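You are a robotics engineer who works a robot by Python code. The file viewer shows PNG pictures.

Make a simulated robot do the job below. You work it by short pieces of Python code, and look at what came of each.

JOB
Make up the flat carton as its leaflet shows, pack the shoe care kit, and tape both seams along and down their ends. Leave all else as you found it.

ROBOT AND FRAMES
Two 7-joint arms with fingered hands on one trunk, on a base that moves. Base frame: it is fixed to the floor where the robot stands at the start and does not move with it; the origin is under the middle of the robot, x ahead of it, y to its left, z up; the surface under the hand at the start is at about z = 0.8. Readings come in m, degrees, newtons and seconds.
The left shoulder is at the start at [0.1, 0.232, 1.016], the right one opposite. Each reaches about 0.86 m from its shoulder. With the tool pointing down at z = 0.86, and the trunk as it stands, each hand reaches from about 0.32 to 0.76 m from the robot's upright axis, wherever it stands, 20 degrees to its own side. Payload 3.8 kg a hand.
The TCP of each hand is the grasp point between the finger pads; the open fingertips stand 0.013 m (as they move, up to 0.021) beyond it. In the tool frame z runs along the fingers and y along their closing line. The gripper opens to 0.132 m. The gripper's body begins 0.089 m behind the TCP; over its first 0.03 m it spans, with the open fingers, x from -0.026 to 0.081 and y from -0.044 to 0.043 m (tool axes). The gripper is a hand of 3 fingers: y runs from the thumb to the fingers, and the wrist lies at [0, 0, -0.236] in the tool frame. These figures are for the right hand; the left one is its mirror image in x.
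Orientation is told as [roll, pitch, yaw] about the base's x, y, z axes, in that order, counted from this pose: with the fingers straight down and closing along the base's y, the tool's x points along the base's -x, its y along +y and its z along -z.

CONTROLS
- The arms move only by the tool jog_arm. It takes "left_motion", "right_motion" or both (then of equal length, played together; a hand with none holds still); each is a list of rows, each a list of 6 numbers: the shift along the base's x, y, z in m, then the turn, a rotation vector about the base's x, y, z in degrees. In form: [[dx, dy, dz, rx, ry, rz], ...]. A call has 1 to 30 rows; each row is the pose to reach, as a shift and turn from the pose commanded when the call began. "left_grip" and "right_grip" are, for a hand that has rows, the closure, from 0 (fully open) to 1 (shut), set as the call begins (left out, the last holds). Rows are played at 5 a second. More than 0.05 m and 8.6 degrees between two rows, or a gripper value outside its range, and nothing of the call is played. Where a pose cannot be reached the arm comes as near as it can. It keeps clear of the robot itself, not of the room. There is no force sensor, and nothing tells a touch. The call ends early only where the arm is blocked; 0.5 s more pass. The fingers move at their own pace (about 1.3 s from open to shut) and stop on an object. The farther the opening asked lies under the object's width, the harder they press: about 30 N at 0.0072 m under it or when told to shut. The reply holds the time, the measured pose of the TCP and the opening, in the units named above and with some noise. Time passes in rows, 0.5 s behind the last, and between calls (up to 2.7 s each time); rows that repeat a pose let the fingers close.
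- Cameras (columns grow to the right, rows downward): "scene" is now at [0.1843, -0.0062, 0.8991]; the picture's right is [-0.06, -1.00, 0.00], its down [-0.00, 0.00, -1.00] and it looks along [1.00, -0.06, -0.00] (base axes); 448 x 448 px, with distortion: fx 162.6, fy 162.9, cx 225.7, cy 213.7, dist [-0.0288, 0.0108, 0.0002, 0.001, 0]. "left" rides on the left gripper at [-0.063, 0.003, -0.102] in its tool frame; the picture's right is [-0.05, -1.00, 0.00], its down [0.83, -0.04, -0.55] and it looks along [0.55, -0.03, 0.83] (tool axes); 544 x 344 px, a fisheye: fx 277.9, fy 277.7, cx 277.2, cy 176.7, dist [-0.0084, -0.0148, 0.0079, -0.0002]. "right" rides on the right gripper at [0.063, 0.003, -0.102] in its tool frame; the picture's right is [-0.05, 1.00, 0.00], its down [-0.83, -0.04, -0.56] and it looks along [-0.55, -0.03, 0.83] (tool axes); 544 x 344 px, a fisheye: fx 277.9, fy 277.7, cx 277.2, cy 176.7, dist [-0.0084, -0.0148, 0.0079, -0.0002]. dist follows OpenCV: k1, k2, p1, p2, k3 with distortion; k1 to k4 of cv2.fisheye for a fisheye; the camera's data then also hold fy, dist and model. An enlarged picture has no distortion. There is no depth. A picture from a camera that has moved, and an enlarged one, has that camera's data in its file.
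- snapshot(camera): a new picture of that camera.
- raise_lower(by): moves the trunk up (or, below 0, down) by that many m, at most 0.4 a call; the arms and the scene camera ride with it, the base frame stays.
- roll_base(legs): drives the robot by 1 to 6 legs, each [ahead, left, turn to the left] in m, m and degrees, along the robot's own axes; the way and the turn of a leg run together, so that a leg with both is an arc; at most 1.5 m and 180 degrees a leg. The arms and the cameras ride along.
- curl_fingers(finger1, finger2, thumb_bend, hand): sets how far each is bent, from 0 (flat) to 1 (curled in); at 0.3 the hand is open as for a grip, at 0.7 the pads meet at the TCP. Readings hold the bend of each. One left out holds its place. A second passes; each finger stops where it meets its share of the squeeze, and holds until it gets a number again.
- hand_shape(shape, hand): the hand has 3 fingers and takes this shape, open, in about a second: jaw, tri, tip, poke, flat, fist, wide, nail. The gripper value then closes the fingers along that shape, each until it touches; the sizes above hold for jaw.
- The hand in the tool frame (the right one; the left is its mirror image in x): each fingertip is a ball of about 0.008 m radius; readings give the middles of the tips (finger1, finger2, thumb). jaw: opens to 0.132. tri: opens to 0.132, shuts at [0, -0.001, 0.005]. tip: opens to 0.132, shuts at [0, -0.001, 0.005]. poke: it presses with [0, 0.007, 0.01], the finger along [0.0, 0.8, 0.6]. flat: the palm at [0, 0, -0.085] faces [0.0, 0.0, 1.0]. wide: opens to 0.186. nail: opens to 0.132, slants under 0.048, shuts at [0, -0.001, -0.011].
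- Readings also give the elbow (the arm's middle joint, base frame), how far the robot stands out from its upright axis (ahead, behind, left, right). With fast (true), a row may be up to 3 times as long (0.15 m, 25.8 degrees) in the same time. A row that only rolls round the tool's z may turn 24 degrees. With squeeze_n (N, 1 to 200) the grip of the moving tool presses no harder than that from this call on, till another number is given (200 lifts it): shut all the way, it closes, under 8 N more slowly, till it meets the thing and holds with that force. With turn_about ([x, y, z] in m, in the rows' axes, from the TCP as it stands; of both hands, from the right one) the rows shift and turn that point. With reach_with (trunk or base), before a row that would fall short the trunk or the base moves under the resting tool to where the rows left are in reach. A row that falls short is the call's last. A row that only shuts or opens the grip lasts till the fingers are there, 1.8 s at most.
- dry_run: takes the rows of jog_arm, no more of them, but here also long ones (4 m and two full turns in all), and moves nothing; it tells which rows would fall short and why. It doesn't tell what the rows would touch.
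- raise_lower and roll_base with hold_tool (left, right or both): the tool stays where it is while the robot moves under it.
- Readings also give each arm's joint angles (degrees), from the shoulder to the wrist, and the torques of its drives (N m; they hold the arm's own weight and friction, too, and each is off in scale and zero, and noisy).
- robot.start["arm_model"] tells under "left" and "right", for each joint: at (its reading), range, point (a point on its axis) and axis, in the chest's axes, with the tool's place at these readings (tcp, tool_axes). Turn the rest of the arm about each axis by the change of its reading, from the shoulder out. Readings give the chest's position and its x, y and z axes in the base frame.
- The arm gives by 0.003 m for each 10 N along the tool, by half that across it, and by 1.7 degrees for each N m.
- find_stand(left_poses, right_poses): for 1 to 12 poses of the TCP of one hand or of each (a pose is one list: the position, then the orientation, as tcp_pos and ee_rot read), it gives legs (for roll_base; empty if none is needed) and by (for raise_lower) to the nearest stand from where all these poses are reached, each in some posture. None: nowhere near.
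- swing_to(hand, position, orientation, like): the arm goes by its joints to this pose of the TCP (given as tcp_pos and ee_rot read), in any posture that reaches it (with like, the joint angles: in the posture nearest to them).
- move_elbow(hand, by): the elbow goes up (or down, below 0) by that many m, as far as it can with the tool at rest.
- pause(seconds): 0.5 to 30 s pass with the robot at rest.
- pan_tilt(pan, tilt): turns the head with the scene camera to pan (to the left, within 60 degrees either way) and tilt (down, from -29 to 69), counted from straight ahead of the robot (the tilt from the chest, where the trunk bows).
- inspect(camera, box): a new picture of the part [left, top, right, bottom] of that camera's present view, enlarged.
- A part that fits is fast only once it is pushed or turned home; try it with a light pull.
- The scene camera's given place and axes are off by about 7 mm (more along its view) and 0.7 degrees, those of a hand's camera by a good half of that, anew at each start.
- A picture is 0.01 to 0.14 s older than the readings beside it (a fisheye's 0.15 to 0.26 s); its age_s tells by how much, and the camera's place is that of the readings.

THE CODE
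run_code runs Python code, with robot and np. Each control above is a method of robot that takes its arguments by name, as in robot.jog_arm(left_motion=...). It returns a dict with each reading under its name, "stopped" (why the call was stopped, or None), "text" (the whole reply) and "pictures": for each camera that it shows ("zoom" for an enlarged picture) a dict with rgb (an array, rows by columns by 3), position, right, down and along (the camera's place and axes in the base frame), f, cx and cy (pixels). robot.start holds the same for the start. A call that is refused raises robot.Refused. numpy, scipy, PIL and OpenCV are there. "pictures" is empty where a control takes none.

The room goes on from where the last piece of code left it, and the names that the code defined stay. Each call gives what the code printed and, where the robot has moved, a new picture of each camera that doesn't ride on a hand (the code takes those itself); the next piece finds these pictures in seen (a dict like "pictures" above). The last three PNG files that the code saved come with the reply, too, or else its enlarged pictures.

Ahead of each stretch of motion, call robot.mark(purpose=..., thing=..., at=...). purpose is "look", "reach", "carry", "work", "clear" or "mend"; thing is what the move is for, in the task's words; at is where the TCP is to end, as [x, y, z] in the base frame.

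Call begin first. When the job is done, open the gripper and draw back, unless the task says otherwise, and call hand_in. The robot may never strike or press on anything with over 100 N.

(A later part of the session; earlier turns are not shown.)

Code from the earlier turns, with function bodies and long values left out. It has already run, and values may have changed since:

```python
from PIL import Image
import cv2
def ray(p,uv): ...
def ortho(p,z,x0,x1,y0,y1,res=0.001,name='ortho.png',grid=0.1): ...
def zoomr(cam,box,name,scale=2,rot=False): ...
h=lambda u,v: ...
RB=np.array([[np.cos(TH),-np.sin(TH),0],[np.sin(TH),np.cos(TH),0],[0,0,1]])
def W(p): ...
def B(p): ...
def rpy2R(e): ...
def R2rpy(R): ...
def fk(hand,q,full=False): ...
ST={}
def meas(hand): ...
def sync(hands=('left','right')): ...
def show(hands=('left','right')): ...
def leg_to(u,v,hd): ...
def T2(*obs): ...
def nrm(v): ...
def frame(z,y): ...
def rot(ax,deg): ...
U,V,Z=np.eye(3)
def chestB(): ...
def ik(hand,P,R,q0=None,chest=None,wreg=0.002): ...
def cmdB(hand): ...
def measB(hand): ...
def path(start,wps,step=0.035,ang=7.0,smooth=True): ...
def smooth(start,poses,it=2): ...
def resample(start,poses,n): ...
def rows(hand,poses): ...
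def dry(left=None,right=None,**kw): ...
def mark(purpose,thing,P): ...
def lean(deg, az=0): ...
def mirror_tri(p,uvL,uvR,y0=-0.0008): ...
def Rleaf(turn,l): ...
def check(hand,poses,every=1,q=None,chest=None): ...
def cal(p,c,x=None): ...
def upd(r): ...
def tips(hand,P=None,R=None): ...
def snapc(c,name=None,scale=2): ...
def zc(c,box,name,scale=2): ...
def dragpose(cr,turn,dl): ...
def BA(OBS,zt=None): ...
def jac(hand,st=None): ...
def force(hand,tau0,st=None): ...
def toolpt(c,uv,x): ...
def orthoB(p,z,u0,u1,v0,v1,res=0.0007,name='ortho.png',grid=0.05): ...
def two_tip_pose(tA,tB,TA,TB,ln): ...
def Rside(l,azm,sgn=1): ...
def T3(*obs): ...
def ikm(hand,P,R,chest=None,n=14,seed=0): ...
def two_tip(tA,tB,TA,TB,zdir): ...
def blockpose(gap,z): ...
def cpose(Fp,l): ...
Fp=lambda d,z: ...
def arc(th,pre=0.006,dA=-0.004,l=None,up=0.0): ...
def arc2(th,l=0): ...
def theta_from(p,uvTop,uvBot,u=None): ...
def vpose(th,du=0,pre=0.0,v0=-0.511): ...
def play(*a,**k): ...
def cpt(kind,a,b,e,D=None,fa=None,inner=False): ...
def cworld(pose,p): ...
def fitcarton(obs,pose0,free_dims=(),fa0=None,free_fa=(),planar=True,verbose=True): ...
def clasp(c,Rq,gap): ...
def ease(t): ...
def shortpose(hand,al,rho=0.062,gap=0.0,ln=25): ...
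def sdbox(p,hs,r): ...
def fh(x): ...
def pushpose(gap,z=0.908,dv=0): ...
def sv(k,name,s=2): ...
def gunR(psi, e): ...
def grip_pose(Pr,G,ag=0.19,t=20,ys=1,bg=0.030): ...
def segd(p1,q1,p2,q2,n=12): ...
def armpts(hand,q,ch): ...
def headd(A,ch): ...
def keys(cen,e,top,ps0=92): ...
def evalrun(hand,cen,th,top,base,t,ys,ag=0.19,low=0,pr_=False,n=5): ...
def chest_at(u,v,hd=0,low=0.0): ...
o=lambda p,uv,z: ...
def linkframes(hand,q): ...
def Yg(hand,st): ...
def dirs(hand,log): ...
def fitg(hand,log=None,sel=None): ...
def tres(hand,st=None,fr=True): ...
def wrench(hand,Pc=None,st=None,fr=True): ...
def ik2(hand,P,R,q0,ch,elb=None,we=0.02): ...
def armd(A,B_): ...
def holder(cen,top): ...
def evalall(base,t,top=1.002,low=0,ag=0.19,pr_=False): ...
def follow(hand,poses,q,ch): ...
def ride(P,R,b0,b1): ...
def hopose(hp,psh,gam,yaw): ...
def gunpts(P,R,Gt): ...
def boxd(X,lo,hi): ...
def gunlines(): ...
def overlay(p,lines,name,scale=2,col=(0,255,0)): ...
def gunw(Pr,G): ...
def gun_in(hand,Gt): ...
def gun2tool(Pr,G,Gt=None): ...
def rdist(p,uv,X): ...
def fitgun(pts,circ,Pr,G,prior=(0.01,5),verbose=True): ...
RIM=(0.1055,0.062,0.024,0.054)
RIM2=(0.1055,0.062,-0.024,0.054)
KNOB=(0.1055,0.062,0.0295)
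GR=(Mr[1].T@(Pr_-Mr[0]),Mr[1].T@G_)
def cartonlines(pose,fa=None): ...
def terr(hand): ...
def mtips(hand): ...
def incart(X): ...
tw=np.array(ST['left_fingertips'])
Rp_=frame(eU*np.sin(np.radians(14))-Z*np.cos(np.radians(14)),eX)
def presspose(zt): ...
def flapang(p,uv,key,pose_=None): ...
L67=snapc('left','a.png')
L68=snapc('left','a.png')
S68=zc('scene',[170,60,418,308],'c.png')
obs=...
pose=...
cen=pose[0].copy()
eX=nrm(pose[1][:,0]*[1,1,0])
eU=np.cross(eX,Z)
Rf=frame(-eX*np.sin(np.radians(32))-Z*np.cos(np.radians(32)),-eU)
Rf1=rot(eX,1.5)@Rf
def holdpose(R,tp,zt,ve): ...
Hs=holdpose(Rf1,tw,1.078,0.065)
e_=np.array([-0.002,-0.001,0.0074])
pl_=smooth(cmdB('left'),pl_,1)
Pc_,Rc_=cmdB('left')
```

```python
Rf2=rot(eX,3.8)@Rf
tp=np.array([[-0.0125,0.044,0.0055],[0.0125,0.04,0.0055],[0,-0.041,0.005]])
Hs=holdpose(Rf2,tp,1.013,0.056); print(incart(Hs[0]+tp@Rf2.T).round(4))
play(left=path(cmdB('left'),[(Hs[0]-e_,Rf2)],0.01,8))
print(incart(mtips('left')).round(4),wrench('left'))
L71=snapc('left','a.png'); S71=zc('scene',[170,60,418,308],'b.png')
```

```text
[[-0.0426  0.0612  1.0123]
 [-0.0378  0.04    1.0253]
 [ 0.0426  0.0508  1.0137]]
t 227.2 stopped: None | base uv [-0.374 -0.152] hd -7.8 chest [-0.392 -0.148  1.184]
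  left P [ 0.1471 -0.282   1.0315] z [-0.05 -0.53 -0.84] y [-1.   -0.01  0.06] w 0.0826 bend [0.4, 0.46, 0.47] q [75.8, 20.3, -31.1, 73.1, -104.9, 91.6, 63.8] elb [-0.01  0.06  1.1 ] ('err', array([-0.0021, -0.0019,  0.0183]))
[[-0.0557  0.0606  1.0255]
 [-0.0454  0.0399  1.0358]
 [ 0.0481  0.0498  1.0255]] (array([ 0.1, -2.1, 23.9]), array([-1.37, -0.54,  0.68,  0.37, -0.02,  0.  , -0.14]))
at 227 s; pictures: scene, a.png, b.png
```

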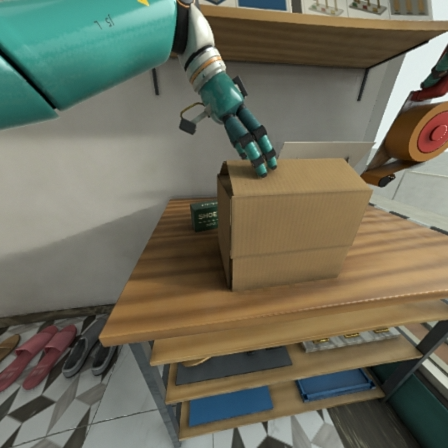

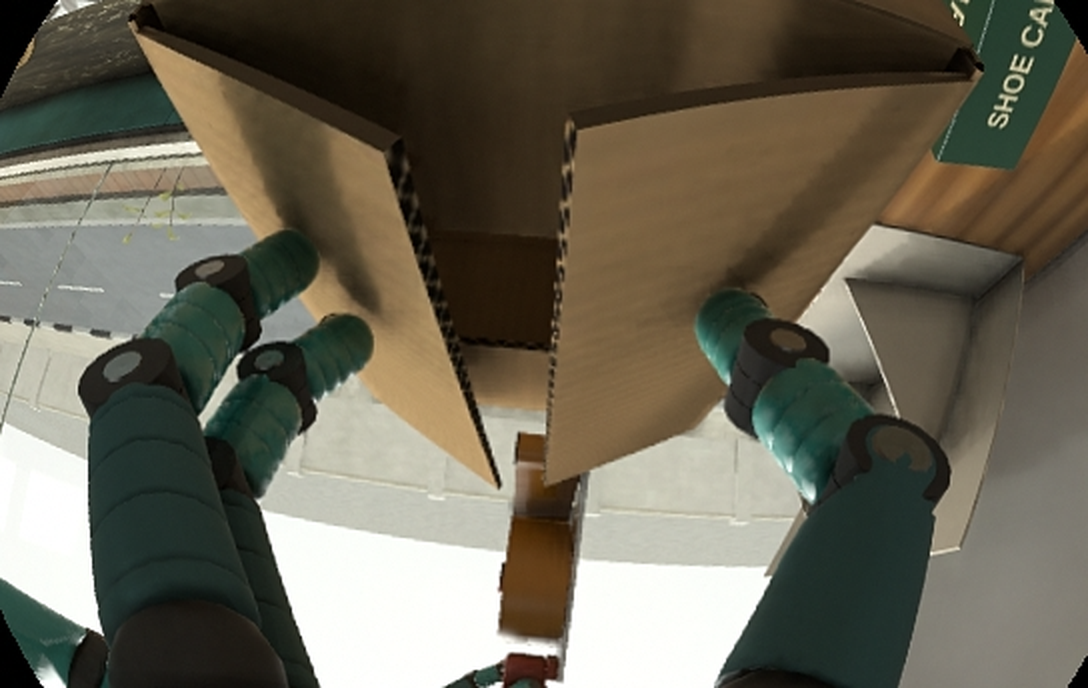

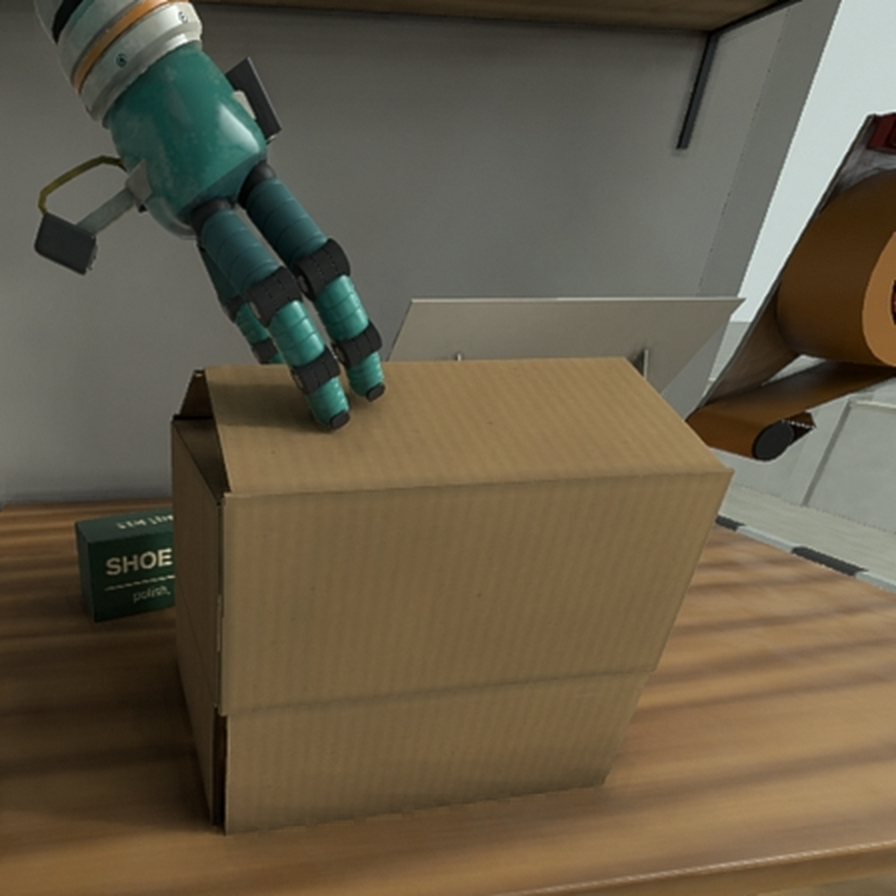

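```python
print(ST['left_fingertips'])
r=upd(robot.pause(seconds=0.5)); show(['left']); print(ST['left_fingertips'],wrench('left'))
print(flapang(L71,(384,153),('l',1,1,2)),flapang(L71,(578,127),('l',-1,1,2)),flapang(L71,(497,488),('l',1,-1,2)),flapang(L71,(549,484),('l',-1,-1,2)))
Z71=zc('scene',[205,150,265,210],'a.png'); Z71r=zc('right',[20,135,220,335],'b.png'); L71b=snapc('left','c.png')
```

```text
[[-0.0114, 0.0572, 0.004], [0.0118, 0.0474, 0.0058], [0.0004, -0.0465, 0.004]]
t 227.8 stopped: None | base uv [-0.374 -0.152] hd -7.8 chest [-0.392 -0.148  1.184]
  left P [ 0.147  -0.282   1.0313] z [-0.05 -0.54 -0.84] y [-1.   -0.01  0.06] w 0.0826 bend [0.4, 0.46, 0.47] q [75.8, 20.3, -31.1, 73.1, -104.9, 91.7, 63.9] elb [-0.01  0.06  1.1 ] ('err', array([-0.0022, -0.0019,  0.0181]))
[[-0.0114, 0.0572, 0.004], [0.0118, 0.0474, 0.0058], [0.0004, -0.0465, 0.004]] (array([-0.2, -2.2, 22.5]), array([-0.98,  0.  ,  0.31,  0.38, -0.01, -0.01, -0.14]))
(57.75, 1.3) (64.5, 2.2) (59.25, 5.7) (64.75, 1.5)
at 228 s; pictures: scene, a.png, b.png, c.png
```

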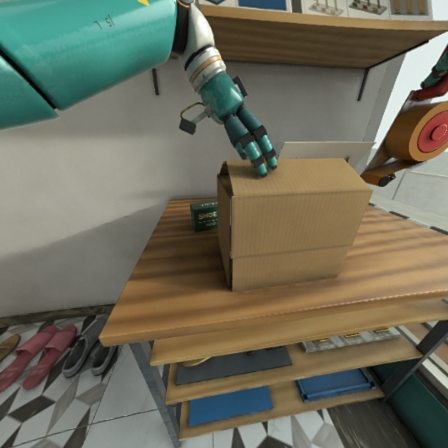

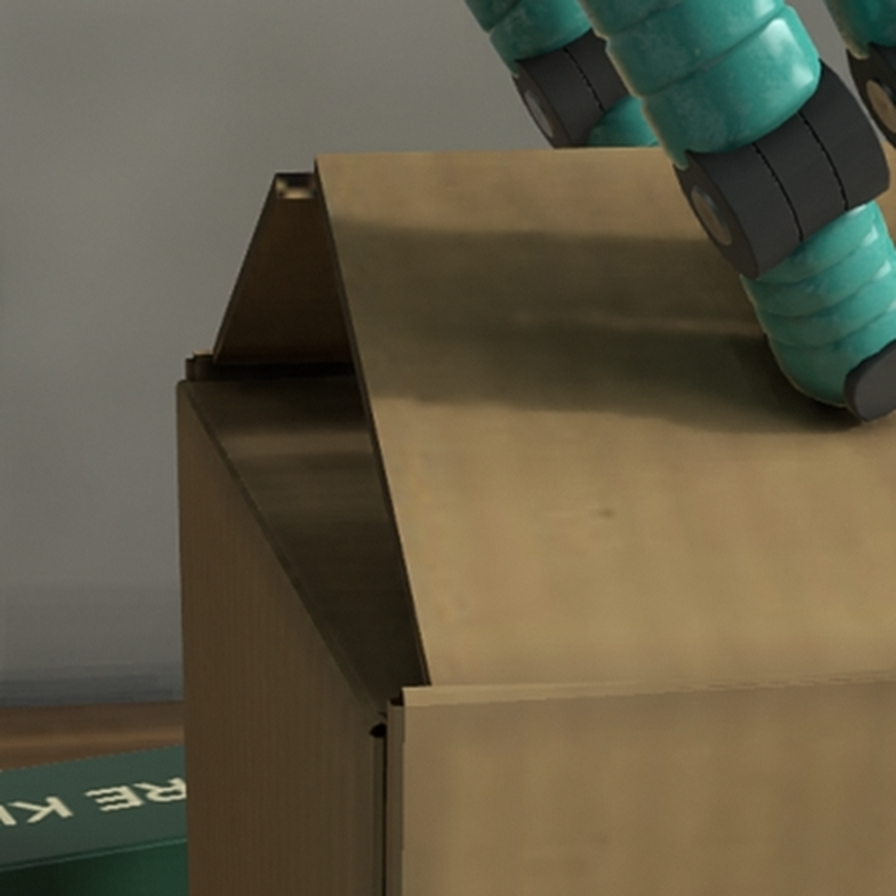

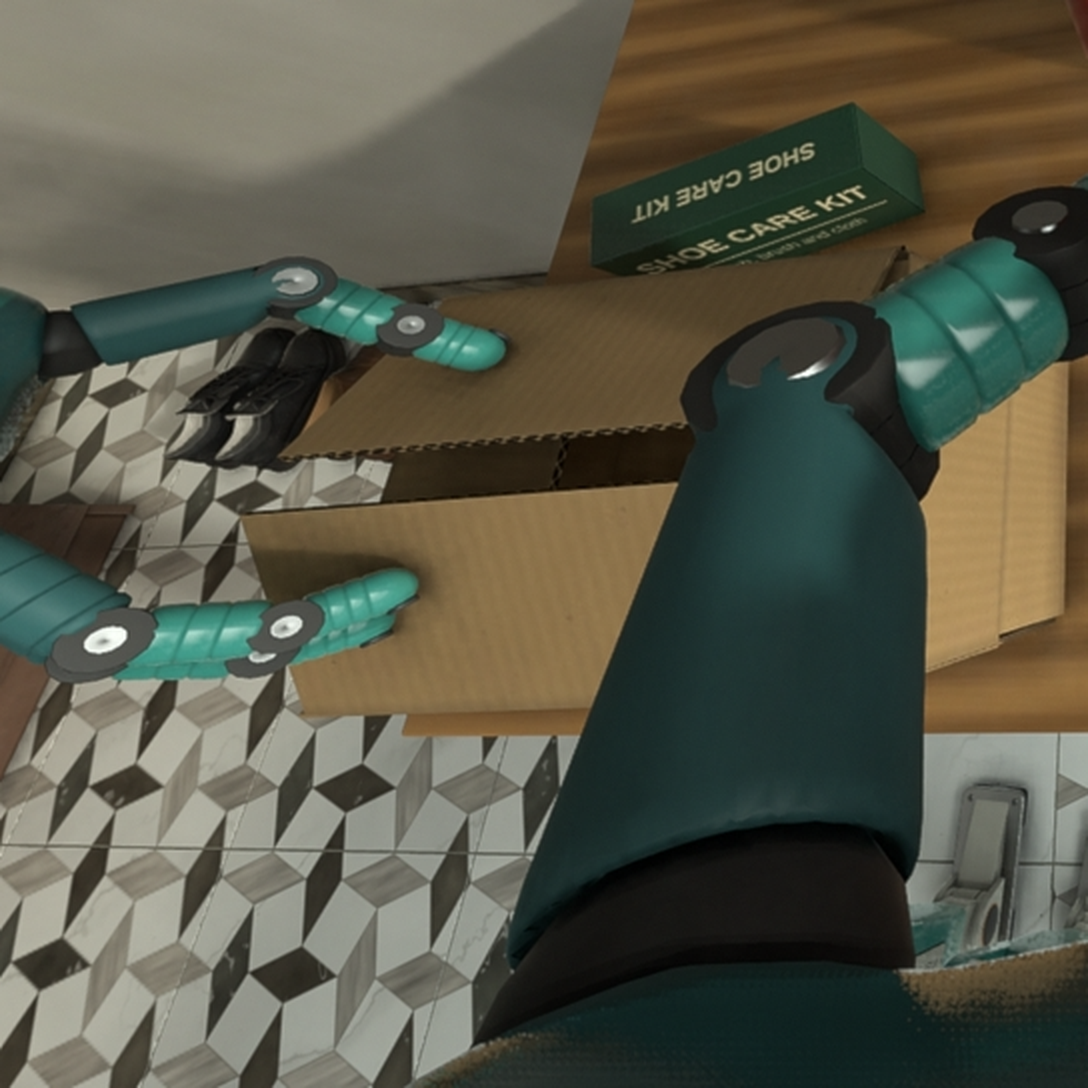

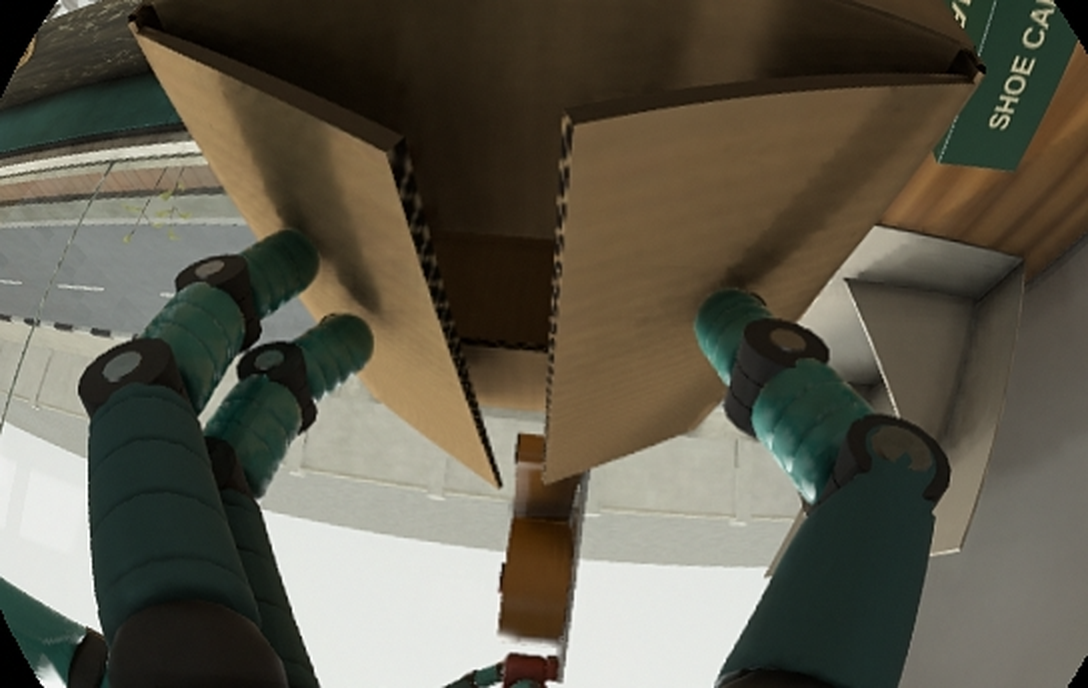

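```python
mark('work','long flaps',[cen[0],cen[1]+0.05,1.01])
r=upd(robot.curl_fingers(finger1=0.56,finger2=0.56,thumb_bend=0.56,hand='left')); show(['left']); print(ST['left_fingertips'],wrench('left')); print(incart(mtips('left')).round(4))
L72=snapc('left','a.png')
```

```text
t 229.1 stopped: None | base uv [-0.374 -0.152] hd -7.8 chest [-0.391 -0.149  1.183]
  left P [ 0.1481 -0.2814  1.0272] z [-0.05 -0.53 -0.84] y [-1.   -0.01  0.06] w 0.0715 bend [0.43, 0.55, 0.57] q [75.5, 20.3, -31.3, 73.2, -105.1, 91.6, 63.9] elb [-0.01  0.06  1.1 ] ('err', array([-0.0011, -0.0013,  0.014 ]))
[[-0.0123, 0.0516, 0.0053], [0.0118, 0.0317, 0.005], [-0.0003, -0.0334, 0.0054]] (array([-0.9, -2. , 14. ]), array([ 0.31, -0.37, -0.05,  0.19, -0.02,  0.01, -0.18]))
[[-0.0493  0.061   1.0195]
 [-0.0287  0.0407  1.0313]
 [ 0.0359  0.0504  1.0203]]
at 229 s; pictures: scene, a.png
```

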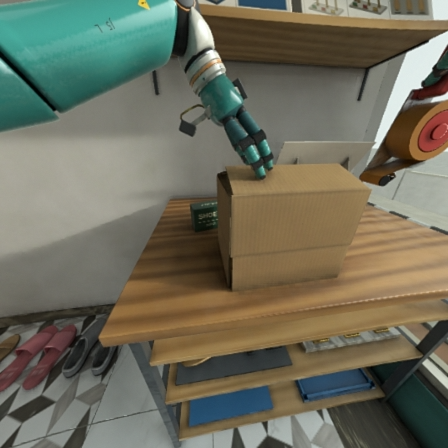

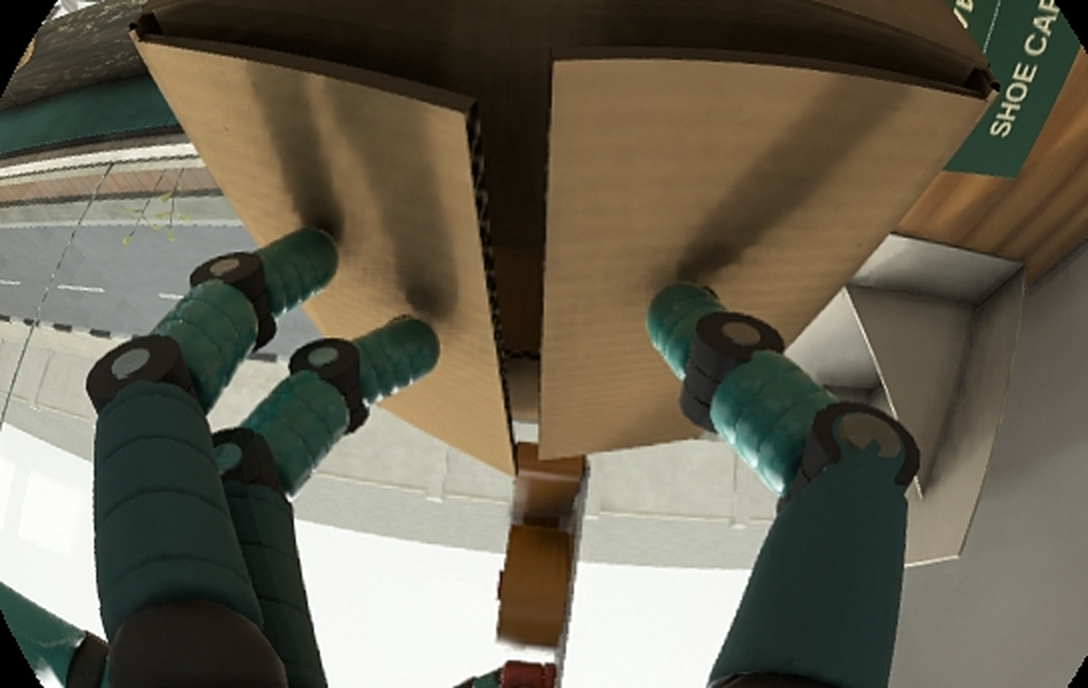

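```python
Pc_,Rc_=cmdB('left')
play(left=[(Pc_-Z*0.005,Rc_),(Pc_-Z*0.010,Rc_),(Pc_-Z*0.014,Rc_)])
print(ST['left_fingertips'],wrench('left')); print(incart(mtips('left')).round(4))
L73=snapc('left','a.png'); S73=zc('scene',[190,100,418,328],'b.png'); R73=snapc('right','c.png')
```

```text
t 230.3 stopped: None | base uv [-0.374 -0.152] hd -7.8 chest [-0.391 -0.149  1.183]
  left P [ 0.146  -0.2815  1.0162] z [-0.05 -0.53 -0.84] y [-1.   -0.01  0.06] w 0.064 bend [0.46, 0.56, 0.58] q [74.4, 20.2, -31.9, 73.1, -105.6, 90.6, 63.3] elb [-0.01  0.06  1.1 ] ('err', array([-0.0033, -0.0014,  0.017 ]))
[[-0.0121, 0.0483, 0.005], [0.0118, 0.0317, 0.005], [-0.0008, -0.0302, 0.0044]] (array([-1.4,  0.1, 19.2]), array([-1.18,  0.35,  0.11,  0.98, -0.02, -0.01, -0.18]))
[[-0.0481  0.0609  1.0087]
 [-0.0308  0.0406  1.0203]
 [ 0.0306  0.0512  1.0101]]
at 230 s; pictures: scene, a.png, b.png, c.png
```

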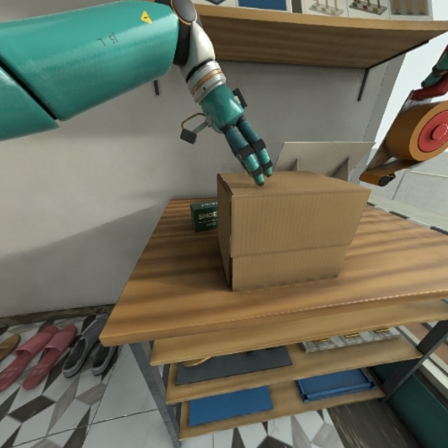

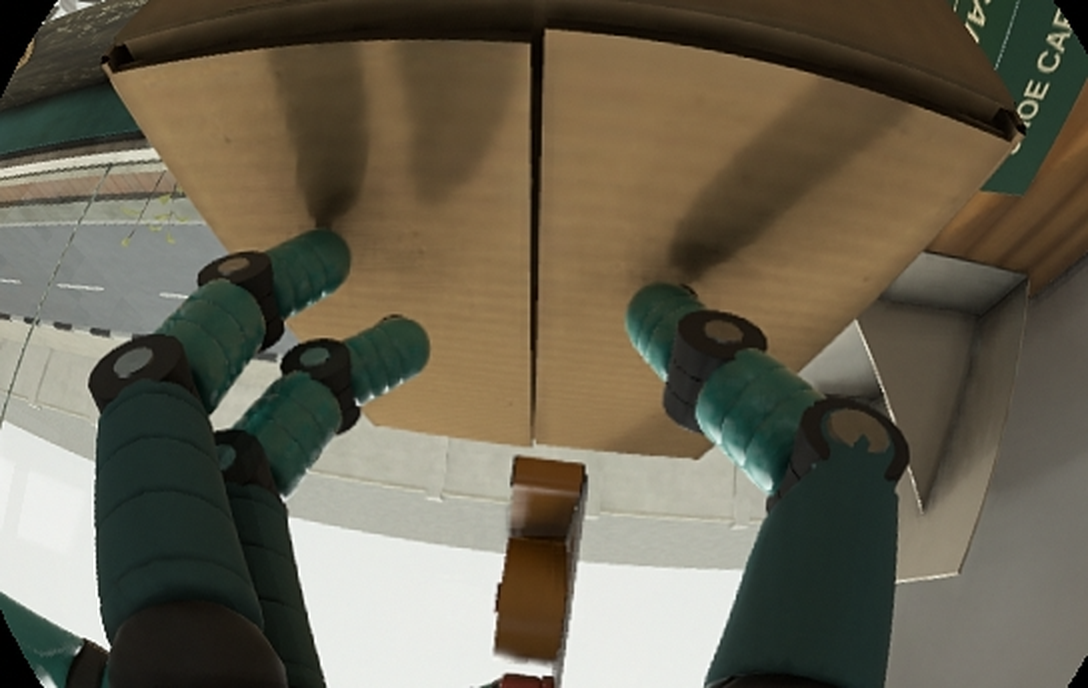

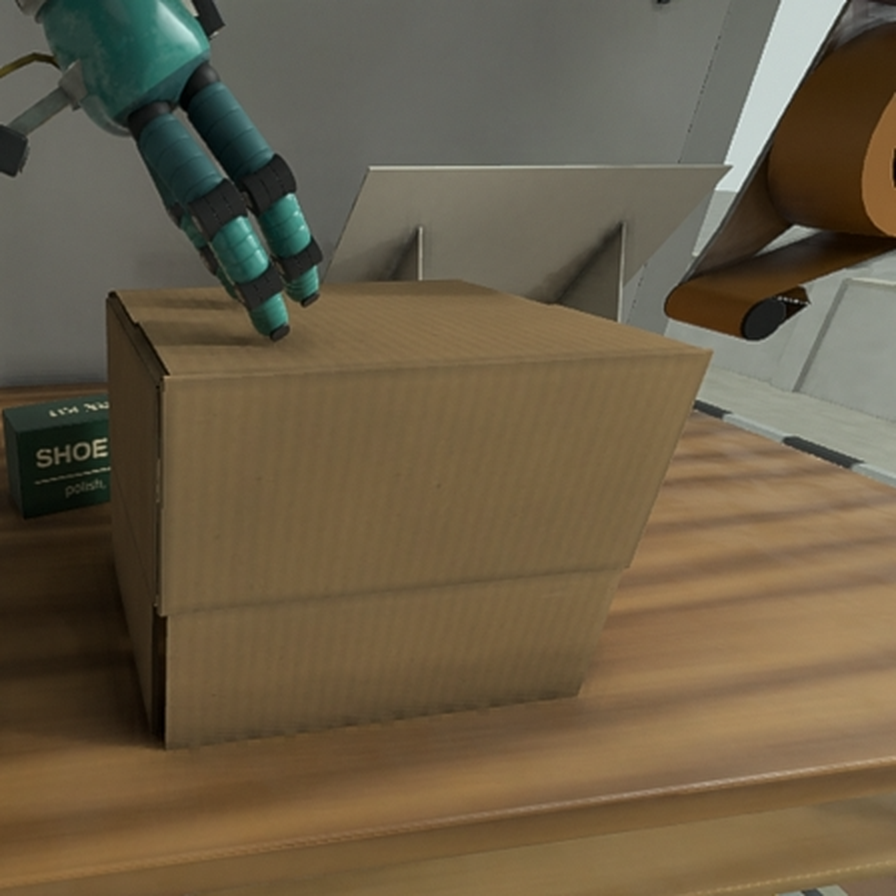

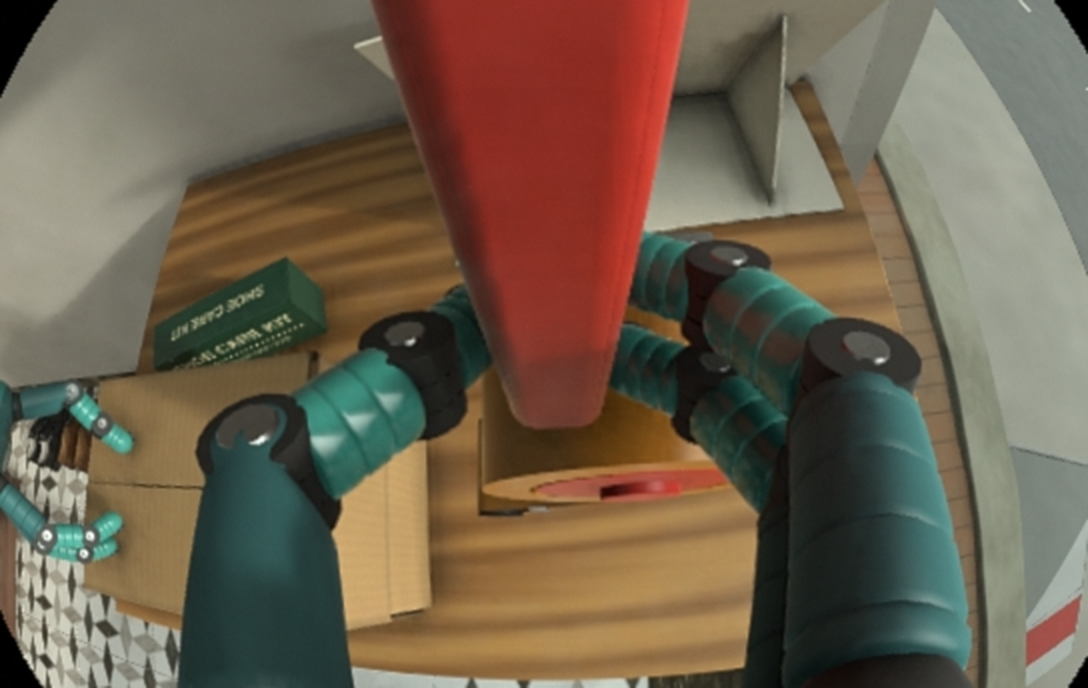

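```python
FC={('l',1,1):90,('l',-1,1):90,('s',1,1):90,('s',-1,1):90}
obs=[(S73,(163,377),('l',1,1,1)),(S73,(713,351),('l',1,-1,1)),(S73,(161,615),('l',1,1,-1)),(S73,(630,567),('l',1,-1,-1)),(S73,(166,749),('l',1,1,-2)),(S73,(581,694),('l',1,-1,-2)),(S73,(108,293),('l',-1,1,1)),
 (L73,(104,62),('l',1,1,1)),(L73,(1027,130),('l',-1,1,1)),(L73,(530,42),('l',1,1,2)),(L73,(531,444),('l',1,-1,2)),(R73,(391,622),('s',-1,1,-1)),(R73,(431,607),('s',-1,1,-2)),(R73,(317,353),('l',-1,-1,1))]
pose,D,fa=fitcarton(obs,pose,fa0=FC,free_fa=[('l',1,-1)])
cen=pose[0].copy(); eX=nrm(pose[1][:,0]*[1,1,0]); eU=np.cross(eX,Z)
top=cen[2]+0.0565+0.003; print('top',top)
def rol(x,z,du=0.0): return np.array([cen[0],cen[1],z])+eX*x+eU*du
def gp_(x,z,ps,du=0.0,er=None):
    P,R=gun2tool(rol(x,z,du),gunR(ps,eX)); return (P-(ER if er is None else er),R)
ER=terr('right'); print(ER)
pr_=path(cmdB('right'),[gp_(-0.124-0.012-0.02,top-0.047,93)],0.03,8); check('right',pr_,9)
mark('reach','tape gun to the carton end wall',pr_[-1][0])
play(right=pr_); tauR0=np.array(ST['right_joint torques'])
Z74l=zc('left',[200,190,340,330],'a.png'); Z74r=zc('right',[170,195,300,325],'b.png'); Z74s=zc('scene',[320,110,420,230],'c.png')
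```

```text
c [ 0.1455 -0.3373  0.9417] rot [-0.   0.  -0.2] X [-0.011  1.     0.   ] shear -1.2 {} {('l', 1, 1): 90, ('l', -1, 1): 90, ('s', 1, 1): 90, ('s', -1, 1): 90, ('l', 1, -1): -1} res mm [0.5 1.3 1.  0.9 1.5 1.4 1.2 2.1 0.9 1.5 3.6 3.3 2.9 1.5]
top 1.0012125853607052
[-1.11568863e-03 -8.61741126e-05 -4.12688918e-03]
0 [ 0.156 -0.608  1.169] {'q': array([105.,  97., -91., 105., -95.,  37., -56.]), 'ep': 0.0, 'er': 0.0, 'elb': array([-0.33, -0.69,  1.3 ]), 'wr': array([-0.04, -0.62,  1.31])}
3 [ 0.15  -0.537  1.145] {'q': array([ 105.,   93.,  -91.,  115., -112.,   43.,  -35.]), 'ep': 0.0, 'er': 0.0, 'elb': array([-0.3 , -0.68,  1.31]), 'wr': array([-0.04, -0.54,  1.28])}
t 232.2 stopped: None | base uv [-0.374 -0.152] hd -7.8 chest [-0.391 -0.149  1.183]
  right P [ 0.1497 -0.5394  1.1432] z [ 0.8   0.02 -0.59] y [ 0.   -1.   -0.03] w 0.0176 bend [0.65, 0.65, 0.65] q [108.0, 93.1, -94.6, 115.2, -112.3, 41.7, -35.2] elb [-0.3  -0.68  1.31] ('err', array([-0.0001, -0.0027, -0.0014]))
at 232 s; pictures: scene, a.png, b.png, c.png
```

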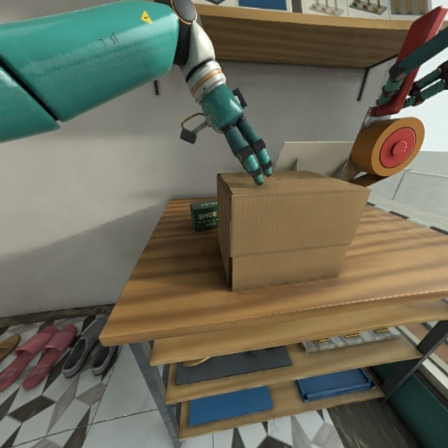

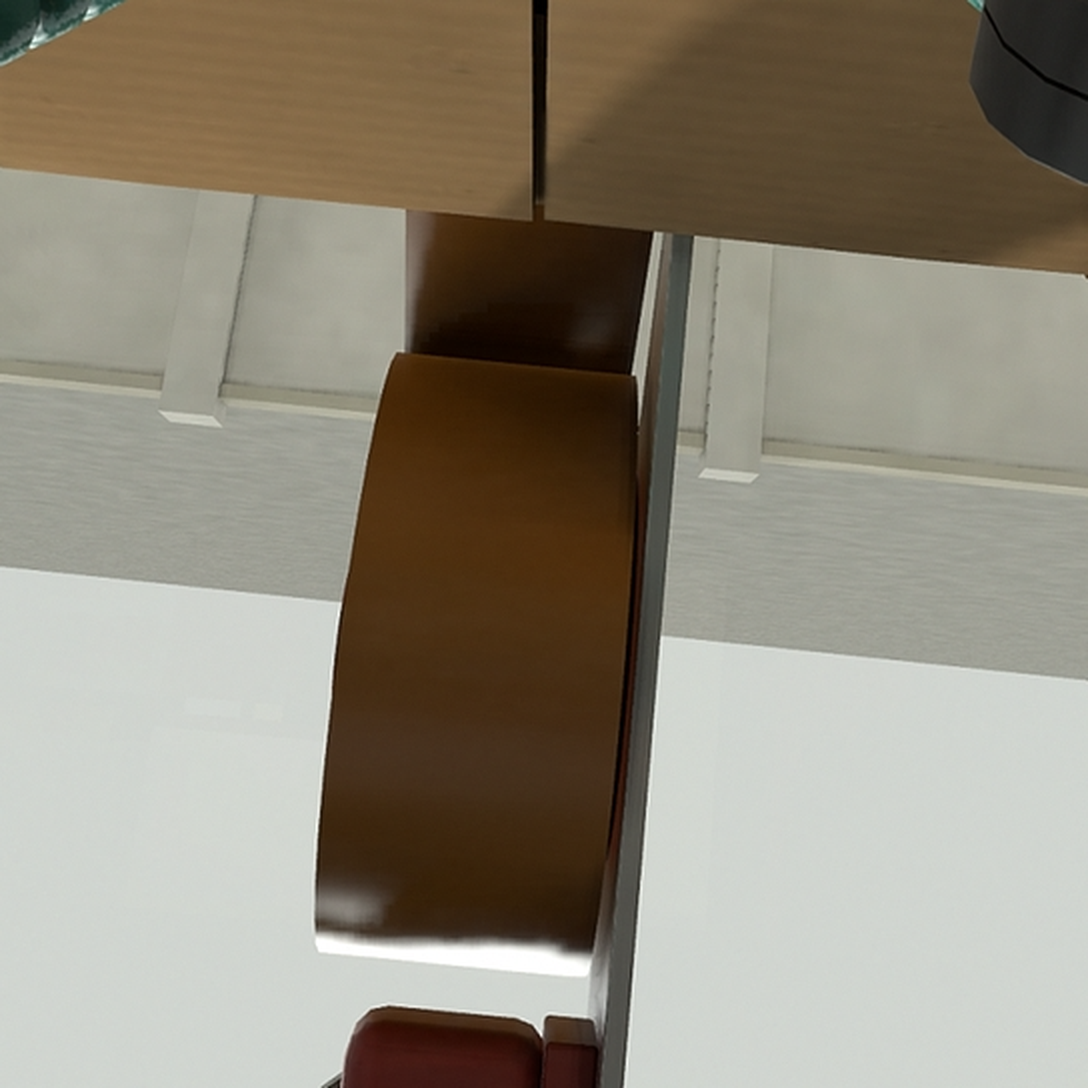

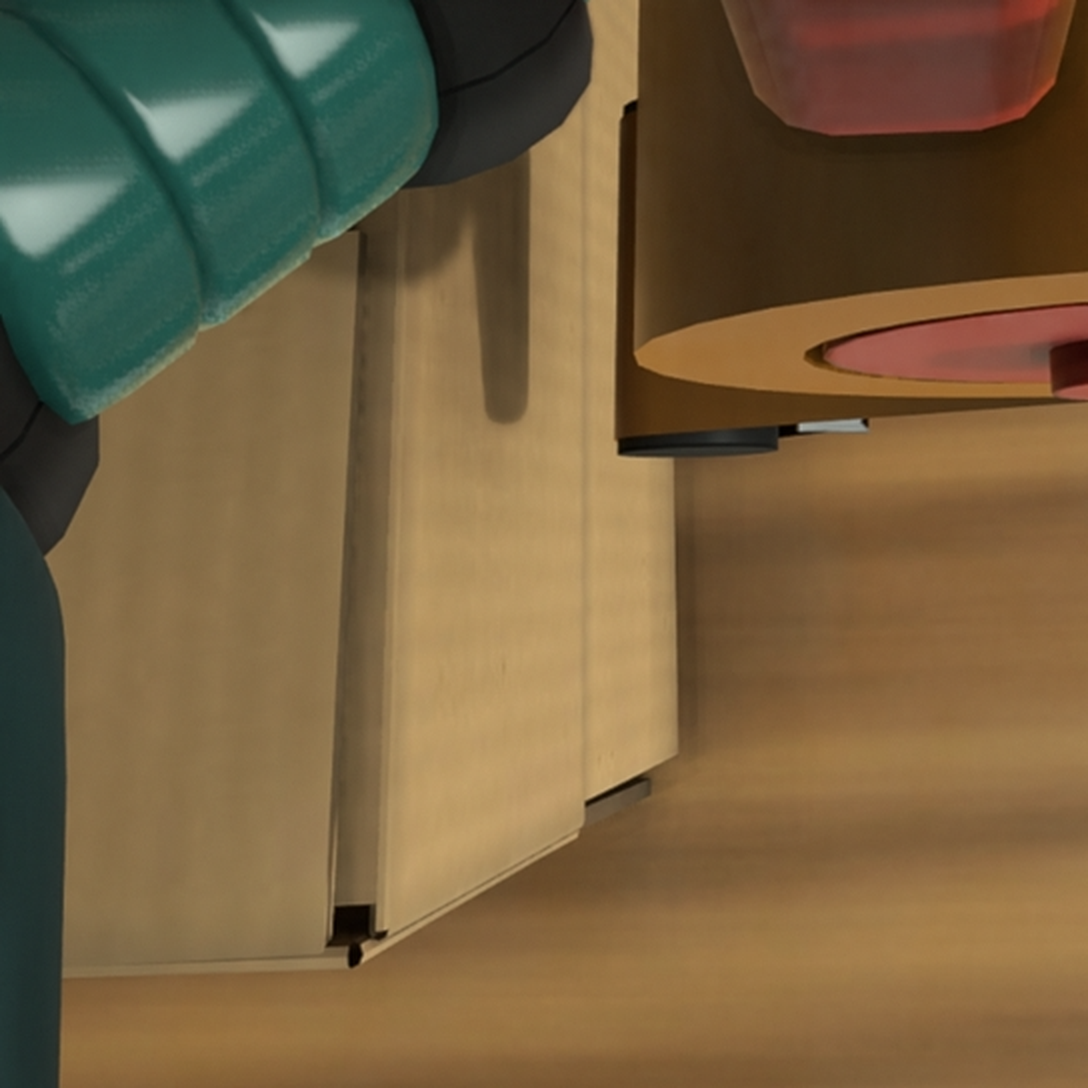

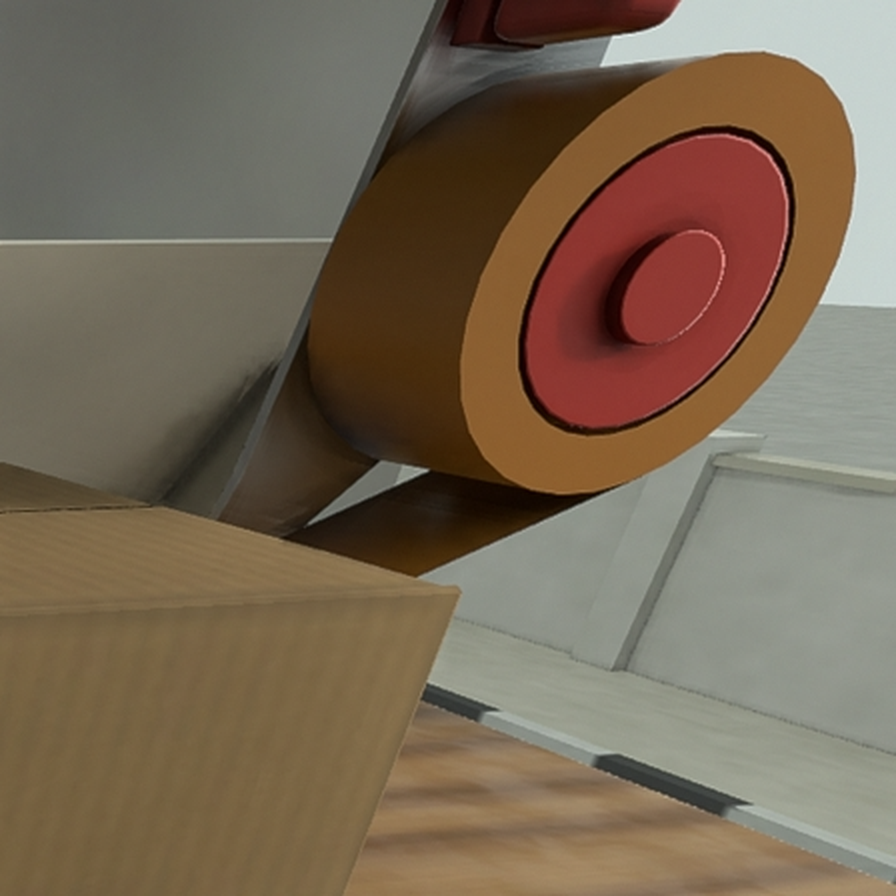

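```python
Pr_,G_=gun_in('right',GR); print(incart(Pr_))
pts=[(Z74r,(698,448),(0,0,0.0258)),(Z74s,(673,288),KNOB)]
circ=[(Z74s,[(760,52),(640,85),(520,200),(462,380),(490,460),(570,495),(700,438),(800,325),(856,170)],RIM),(Z74r,[(635,353),(700,321),(800,303),(1000,279),(690,381),(800,394)],RIM),(Z74l,[(398,354),(343,590),(317,930)],RIM),(Z74l,[(635,377),(624,650),(590,975)],RIM2)]
Pr_,G_=fitgun(pts,circ,Pr_,G_,prior=(0.003,2)); print(incart(Pr_).round(4),(G_.T@np.c_[eU,eX,Z]).round(3))
Mr=measB('right'); GR=(Mr[1].T@(Pr_-Mr[0]),Mr[1].T@G_); print(GR[0])
for nm,uv,z in(('top edge',(387,930),0.9955),('top edge',(400,250),0.9955),('crease',(585,815),0.8885),('crease',(583,200),0.8885),('tip',(677,755),0.8035),('seam',(357,230),1.001),('flap corner',(328,945),1.001),('wall corner',(357,966),0.9985)):
    print(nm,incart(o(Z74r,uv,z)).round(4))
print('roller end',incart(o(Z74r,(698,448),Pr_[2])).round(4),'lead',incart(o(Z74r,(617,440),Pr_[2])).round(4),incart(o(Z74r,(622,118),Pr_[2])).round(4))
overlay(Z74r,gunw(Pr_,G_)+cartonlines(pose,fa),'a.png')
```

```text
[[ 4.35238377e-04 -1.58936409e-01  9.56823210e-01]]
roller [ 0.1468 -0.4949  0.9558] shift [-0.0008  0.0014 -0.0011] rot [-0.5  0.  -0.2] res [0.  0.8 0.1 0.3 0.4 0.3 0.5 0.2 0.1 0.1 0.7 0.1 0.7 0.9 1.  0.6 0.7 0.7
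 0.3 1.  0.9 0.6 0.8]
[[-4.000e-04 -1.576e-01  9.558e-01]] [[ 0.002 -0.043  0.999]
 [ 0.001 -0.999 -0.043]
 [-1.    -0.001  0.002]]
[-0.15335457 -0.03923418  0.10984496]
top edge [[-0.0832 -0.1265  0.9955]]
top edge [[-0.0012 -0.1238  0.9955]]
crease [[-0.082  -0.1258  0.8885]]
crease [[ 0.0252 -0.1234  0.8885]]
tip [[-0.0793 -0.126   0.8035]]
seam [[ 8.000e-04 -1.196e-01  1.001e+00]]
flap corner [[-0.0838 -0.1212  1.001 ]]
wall corner [[-0.0865 -0.124   0.9985]]
roller end [[-0.0261 -0.1576  0.9558]] lead [[-0.0245 -0.1453  0.9558]] [[ 0.0248 -0.1455  0.9558]]
at 232 s; pictures: a.png
```

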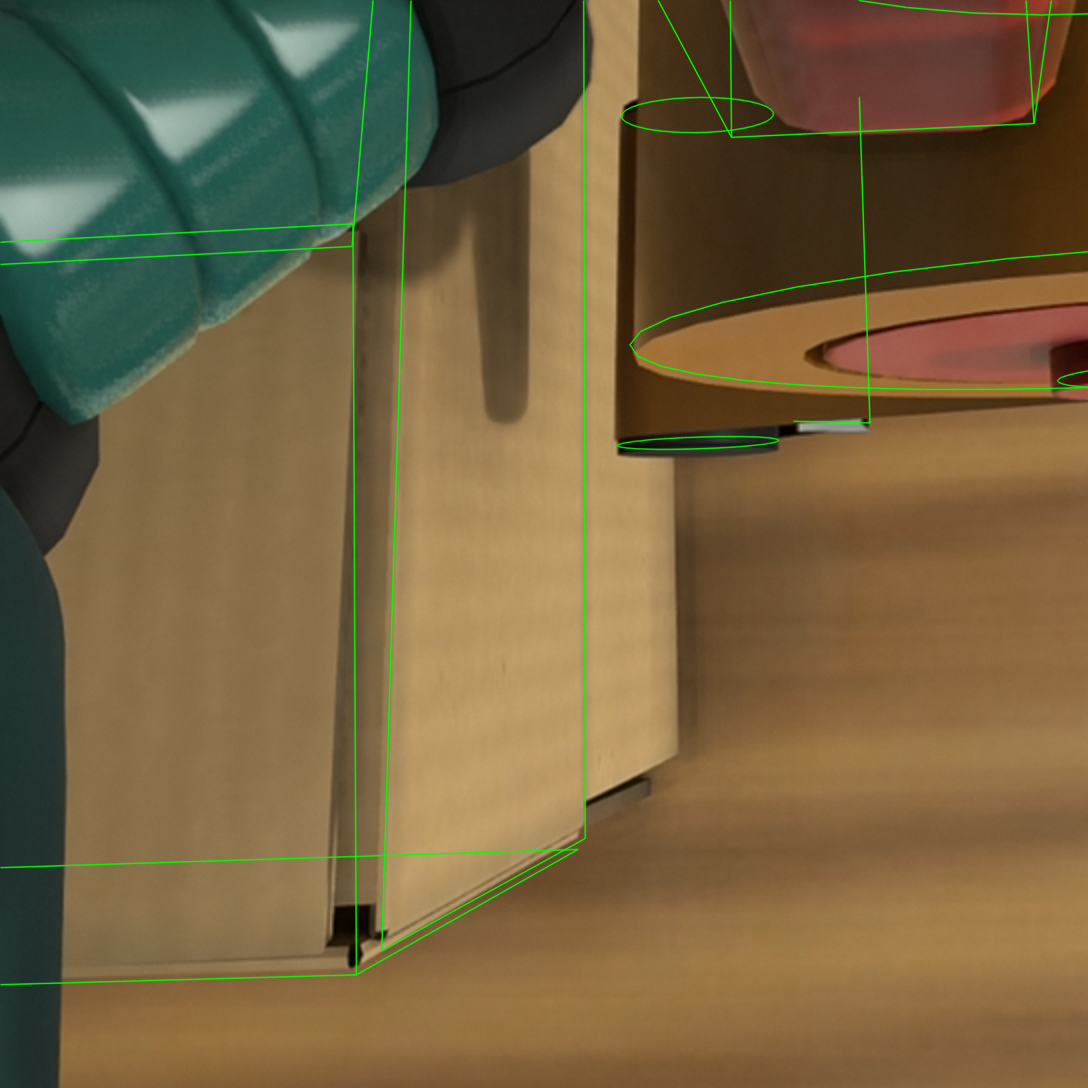

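```python
def handle_edges(p):
    im=np.asarray(p['rgb']).astype(float); red=(im[...,0]-0.5*(im[...,1]+im[...,2]))/(im.sum(2)+30); red=red-0.6*np.maximum(0,(im[...,1]-im[...,2]))/(im.sum(2)+30)*2
    out=[]
    for y in range(4,108,4):
        row=red[y]; m=row>0.16; xs=np.where(m[120:420])[0]+120
        if len(xs)<20: continue
        runs=np.split(xs,np.where(np.diff(xs)>3)[0]+1); r_=max(runs,key=len); x0,x1=r_[0],r_[-1]
        def sub(xi,xo): 
            a_,b_=row[xi],row[xo]; th=0.16; return xi+(xo-xi)*np.clip((a_-th)/(a_-b_+1e-9),0,1)
        out.append((y,sub(x0,x0-1),sub(x1,x1+1)))
    return np.array(out)
def handle_fit(p,Gt):
    E=handle_edges(p); Pr,G=gun_in('right',Gt); o_=(B(p['position'])-Pr)@G; res=[]
    for y,x0,x1 in E:
        X=[]
        for x in(x0,x1):
            d=(RB.T@ray(p,(x,y))[0])@G; X.append(o_+d*(0.0135-o_[2])/d[2])
        res.append(((X[0][0]+X[1][0])/2,(X[0][1]+X[1][1])/2,X[1][1]-X[0][1]))
    res=np.array(res); k,b0=np.polyfit(res[:,0]-0.19,res[:,1],1); w=np.polyfit(res[:,0]-0.19,res[:,2],1)
    return np.array([np.degrees(np.arctan(k)),b0,np.polyval(w,0.03),np.polyval(w,0.07)]),res
R74=snapc('right'); HF0,res=handle_fit(R74,GR); GR0=GR; print(HF0.round(4),res[[0,-1]].round(4))
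def defl(p=None,verbose=True):
    p=p or snapc('right'); x,_=handle_fit(p,GR0); d=x-HF0; ang=d[0]
    Pr,G=gun_in('right',GR0); piv=Pr+G@np.array([0.19,0.035,0]); Rz=rot(np.cross(G[:,0],G[:,1]),ang)
    Pn=piv+G[:,1]*d[1]+Rz@(Pr-piv); Gn=Rz@G
    if verbose: print('defl deg %.2f  b %.4f  w'%(ang,d[1]),d[2:].round(4),'roller',incart(Pn)[0].round(4),'psi %.1f'%np.degrees(np.arctan2(Gn[2,0],Gn[:,0]@eX)))
    return Pn,Gn,ang
for _ in range(3): defl()
```

```text
[1.1135 0.0374 0.0198 0.0204] [[0.2767 0.0391 0.0207]
 [0.2521 0.0388 0.0203]]
defl deg -0.04  b 0.0001  w [-0.0001 -0.    ] roller [-4.000e-04 -1.578e-01  9.557e-01] psi 92.4
defl deg 0.01  b -0.0000  w [0. 0.] roller [-4.000e-04 -1.575e-01  9.558e-01] psi 92.5
defl deg -0.03  b 0.0000  w [-0. -0.] roller [-4.000e-04 -1.577e-01  9.557e-01] psi 92.4
at 232 s; pictures: right.png
```

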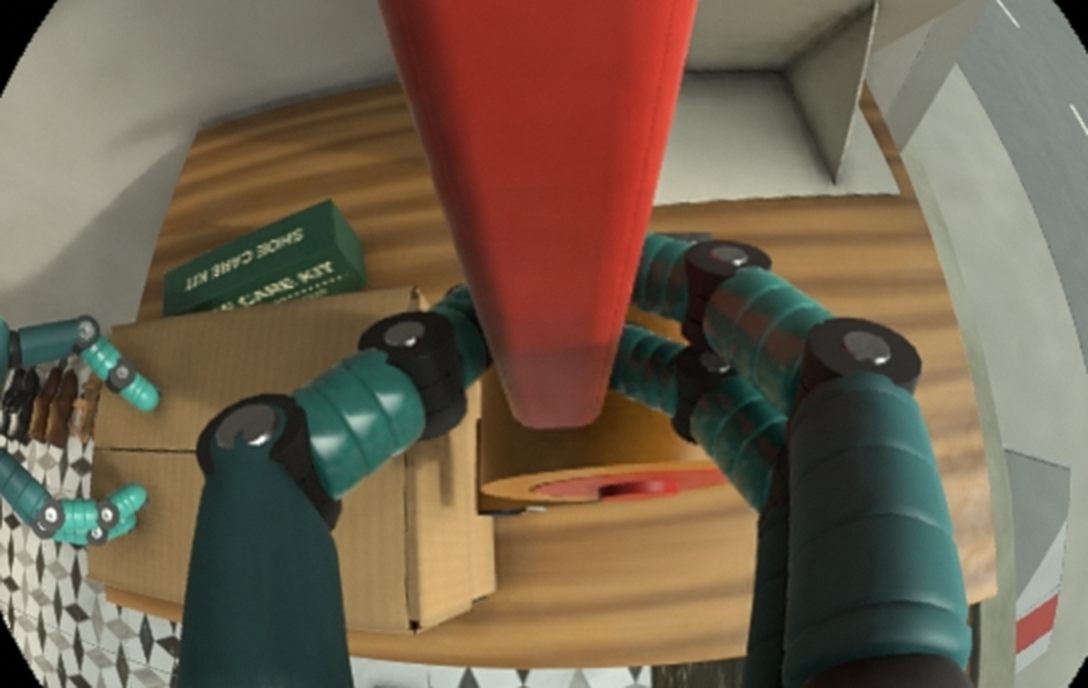

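```python
def roller_pic(name=None,box=(215,215,315,315)):
    p=cal(robot.inspect(camera='right',box=list(box))['pictures']['zoom'],'right')
    im=np.asarray(p['rgb']).astype(float); m=((im.max(2)<75)&(im[...,0]<im[...,2]*1.35+6)).astype('uint8')
    m[:120]=0; m[360:]=0; m=cv2.morphologyEx(m,cv2.MORPH_OPEN,np.ones((3,3),'uint8'))
    n_,lab,st_,ce=cv2.connectedComponentsWithStats(m)
    c_=[i for i in range(1,n_) if 70<st_[i,2]<150 and st_[i,3]<45]
    if name: Image.fromarray(np.asarray(p['rgb']).astype('uint8')).resize((1088,1088),Image.BICUBIC).save(name)
    if not c_: return None,p,st_
    i=max(c_,key=lambda i:st_[i,4]); x,y,w_,h_,_=st_[i]; ys,xs=np.where(lab==i)
    Pr,G=gun_in('right',GR0); o_=(B(p['position'])-Pr)@G; out=[]
    for uv in((x-0.5,ys[xs<x+6].mean()),(x+w_/2,y+h_-0.5)):
        d=(RB.T@ray(p,uv)[0])@G; out.append(o_-d*o_[0]/d[0])
    return np.array([out[0][1],out[1][2]]),p,st_[i]
RP0,p_,s_=roller_pic('a.png'); print(RP0,s_)
def state(name=None,tau=None):
    x,p,s_=roller_pic(name); Pr,G=gun_in('right',GR0); Pn,Gn,ang=defl(verbose=False)
    if x is None: print('roller not found',s_[:6]); d=np.array([np.nan]*2); Pm=Pn
    else:
        d=x-RP0; Pm=Pr+G[:,1]*d[0]+G[:,2]*d[1]-G[:,0]*0.035*d[0]/0.19
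    print('t',ST['time_s'],'free roller',incart(Pr)[0].round(4),'give b,c mm',(d*1000).round(1),'handle deg %.1f'%ang,'-> roller',incart(Pm)[0].round(4),'F',wrench('right',Pm)[0],'| L',wrench('left')[0])
    return Pm
state()
YAW=1.3
def gp_(x,z,ps,du=0.0,yaw=0.0):
    P,R=gun2tool(rol(x,z,du),rot(Z,yaw)@gunR(ps,eX),GR0); return (P-ER,R)
ER=terr('right'); print(ER)
```

```text
[-0.01114574  0.02687334] [ 154  195  113   19 1520]
t 232.2 free roller [-4.000e-04 -1.576e-01  9.558e-01] give b,c mm [ 0.2 -0. ] handle deg 0.0 -> roller [-4.000e-04 -1.578e-01  9.557e-01] F [ 0.3  0.  -4.6] | L [-1.4 -0.2 18.7]
[-0.00012161 -0.00269782 -0.00144692]
at 232 s; pictures: a.png, right.png
```

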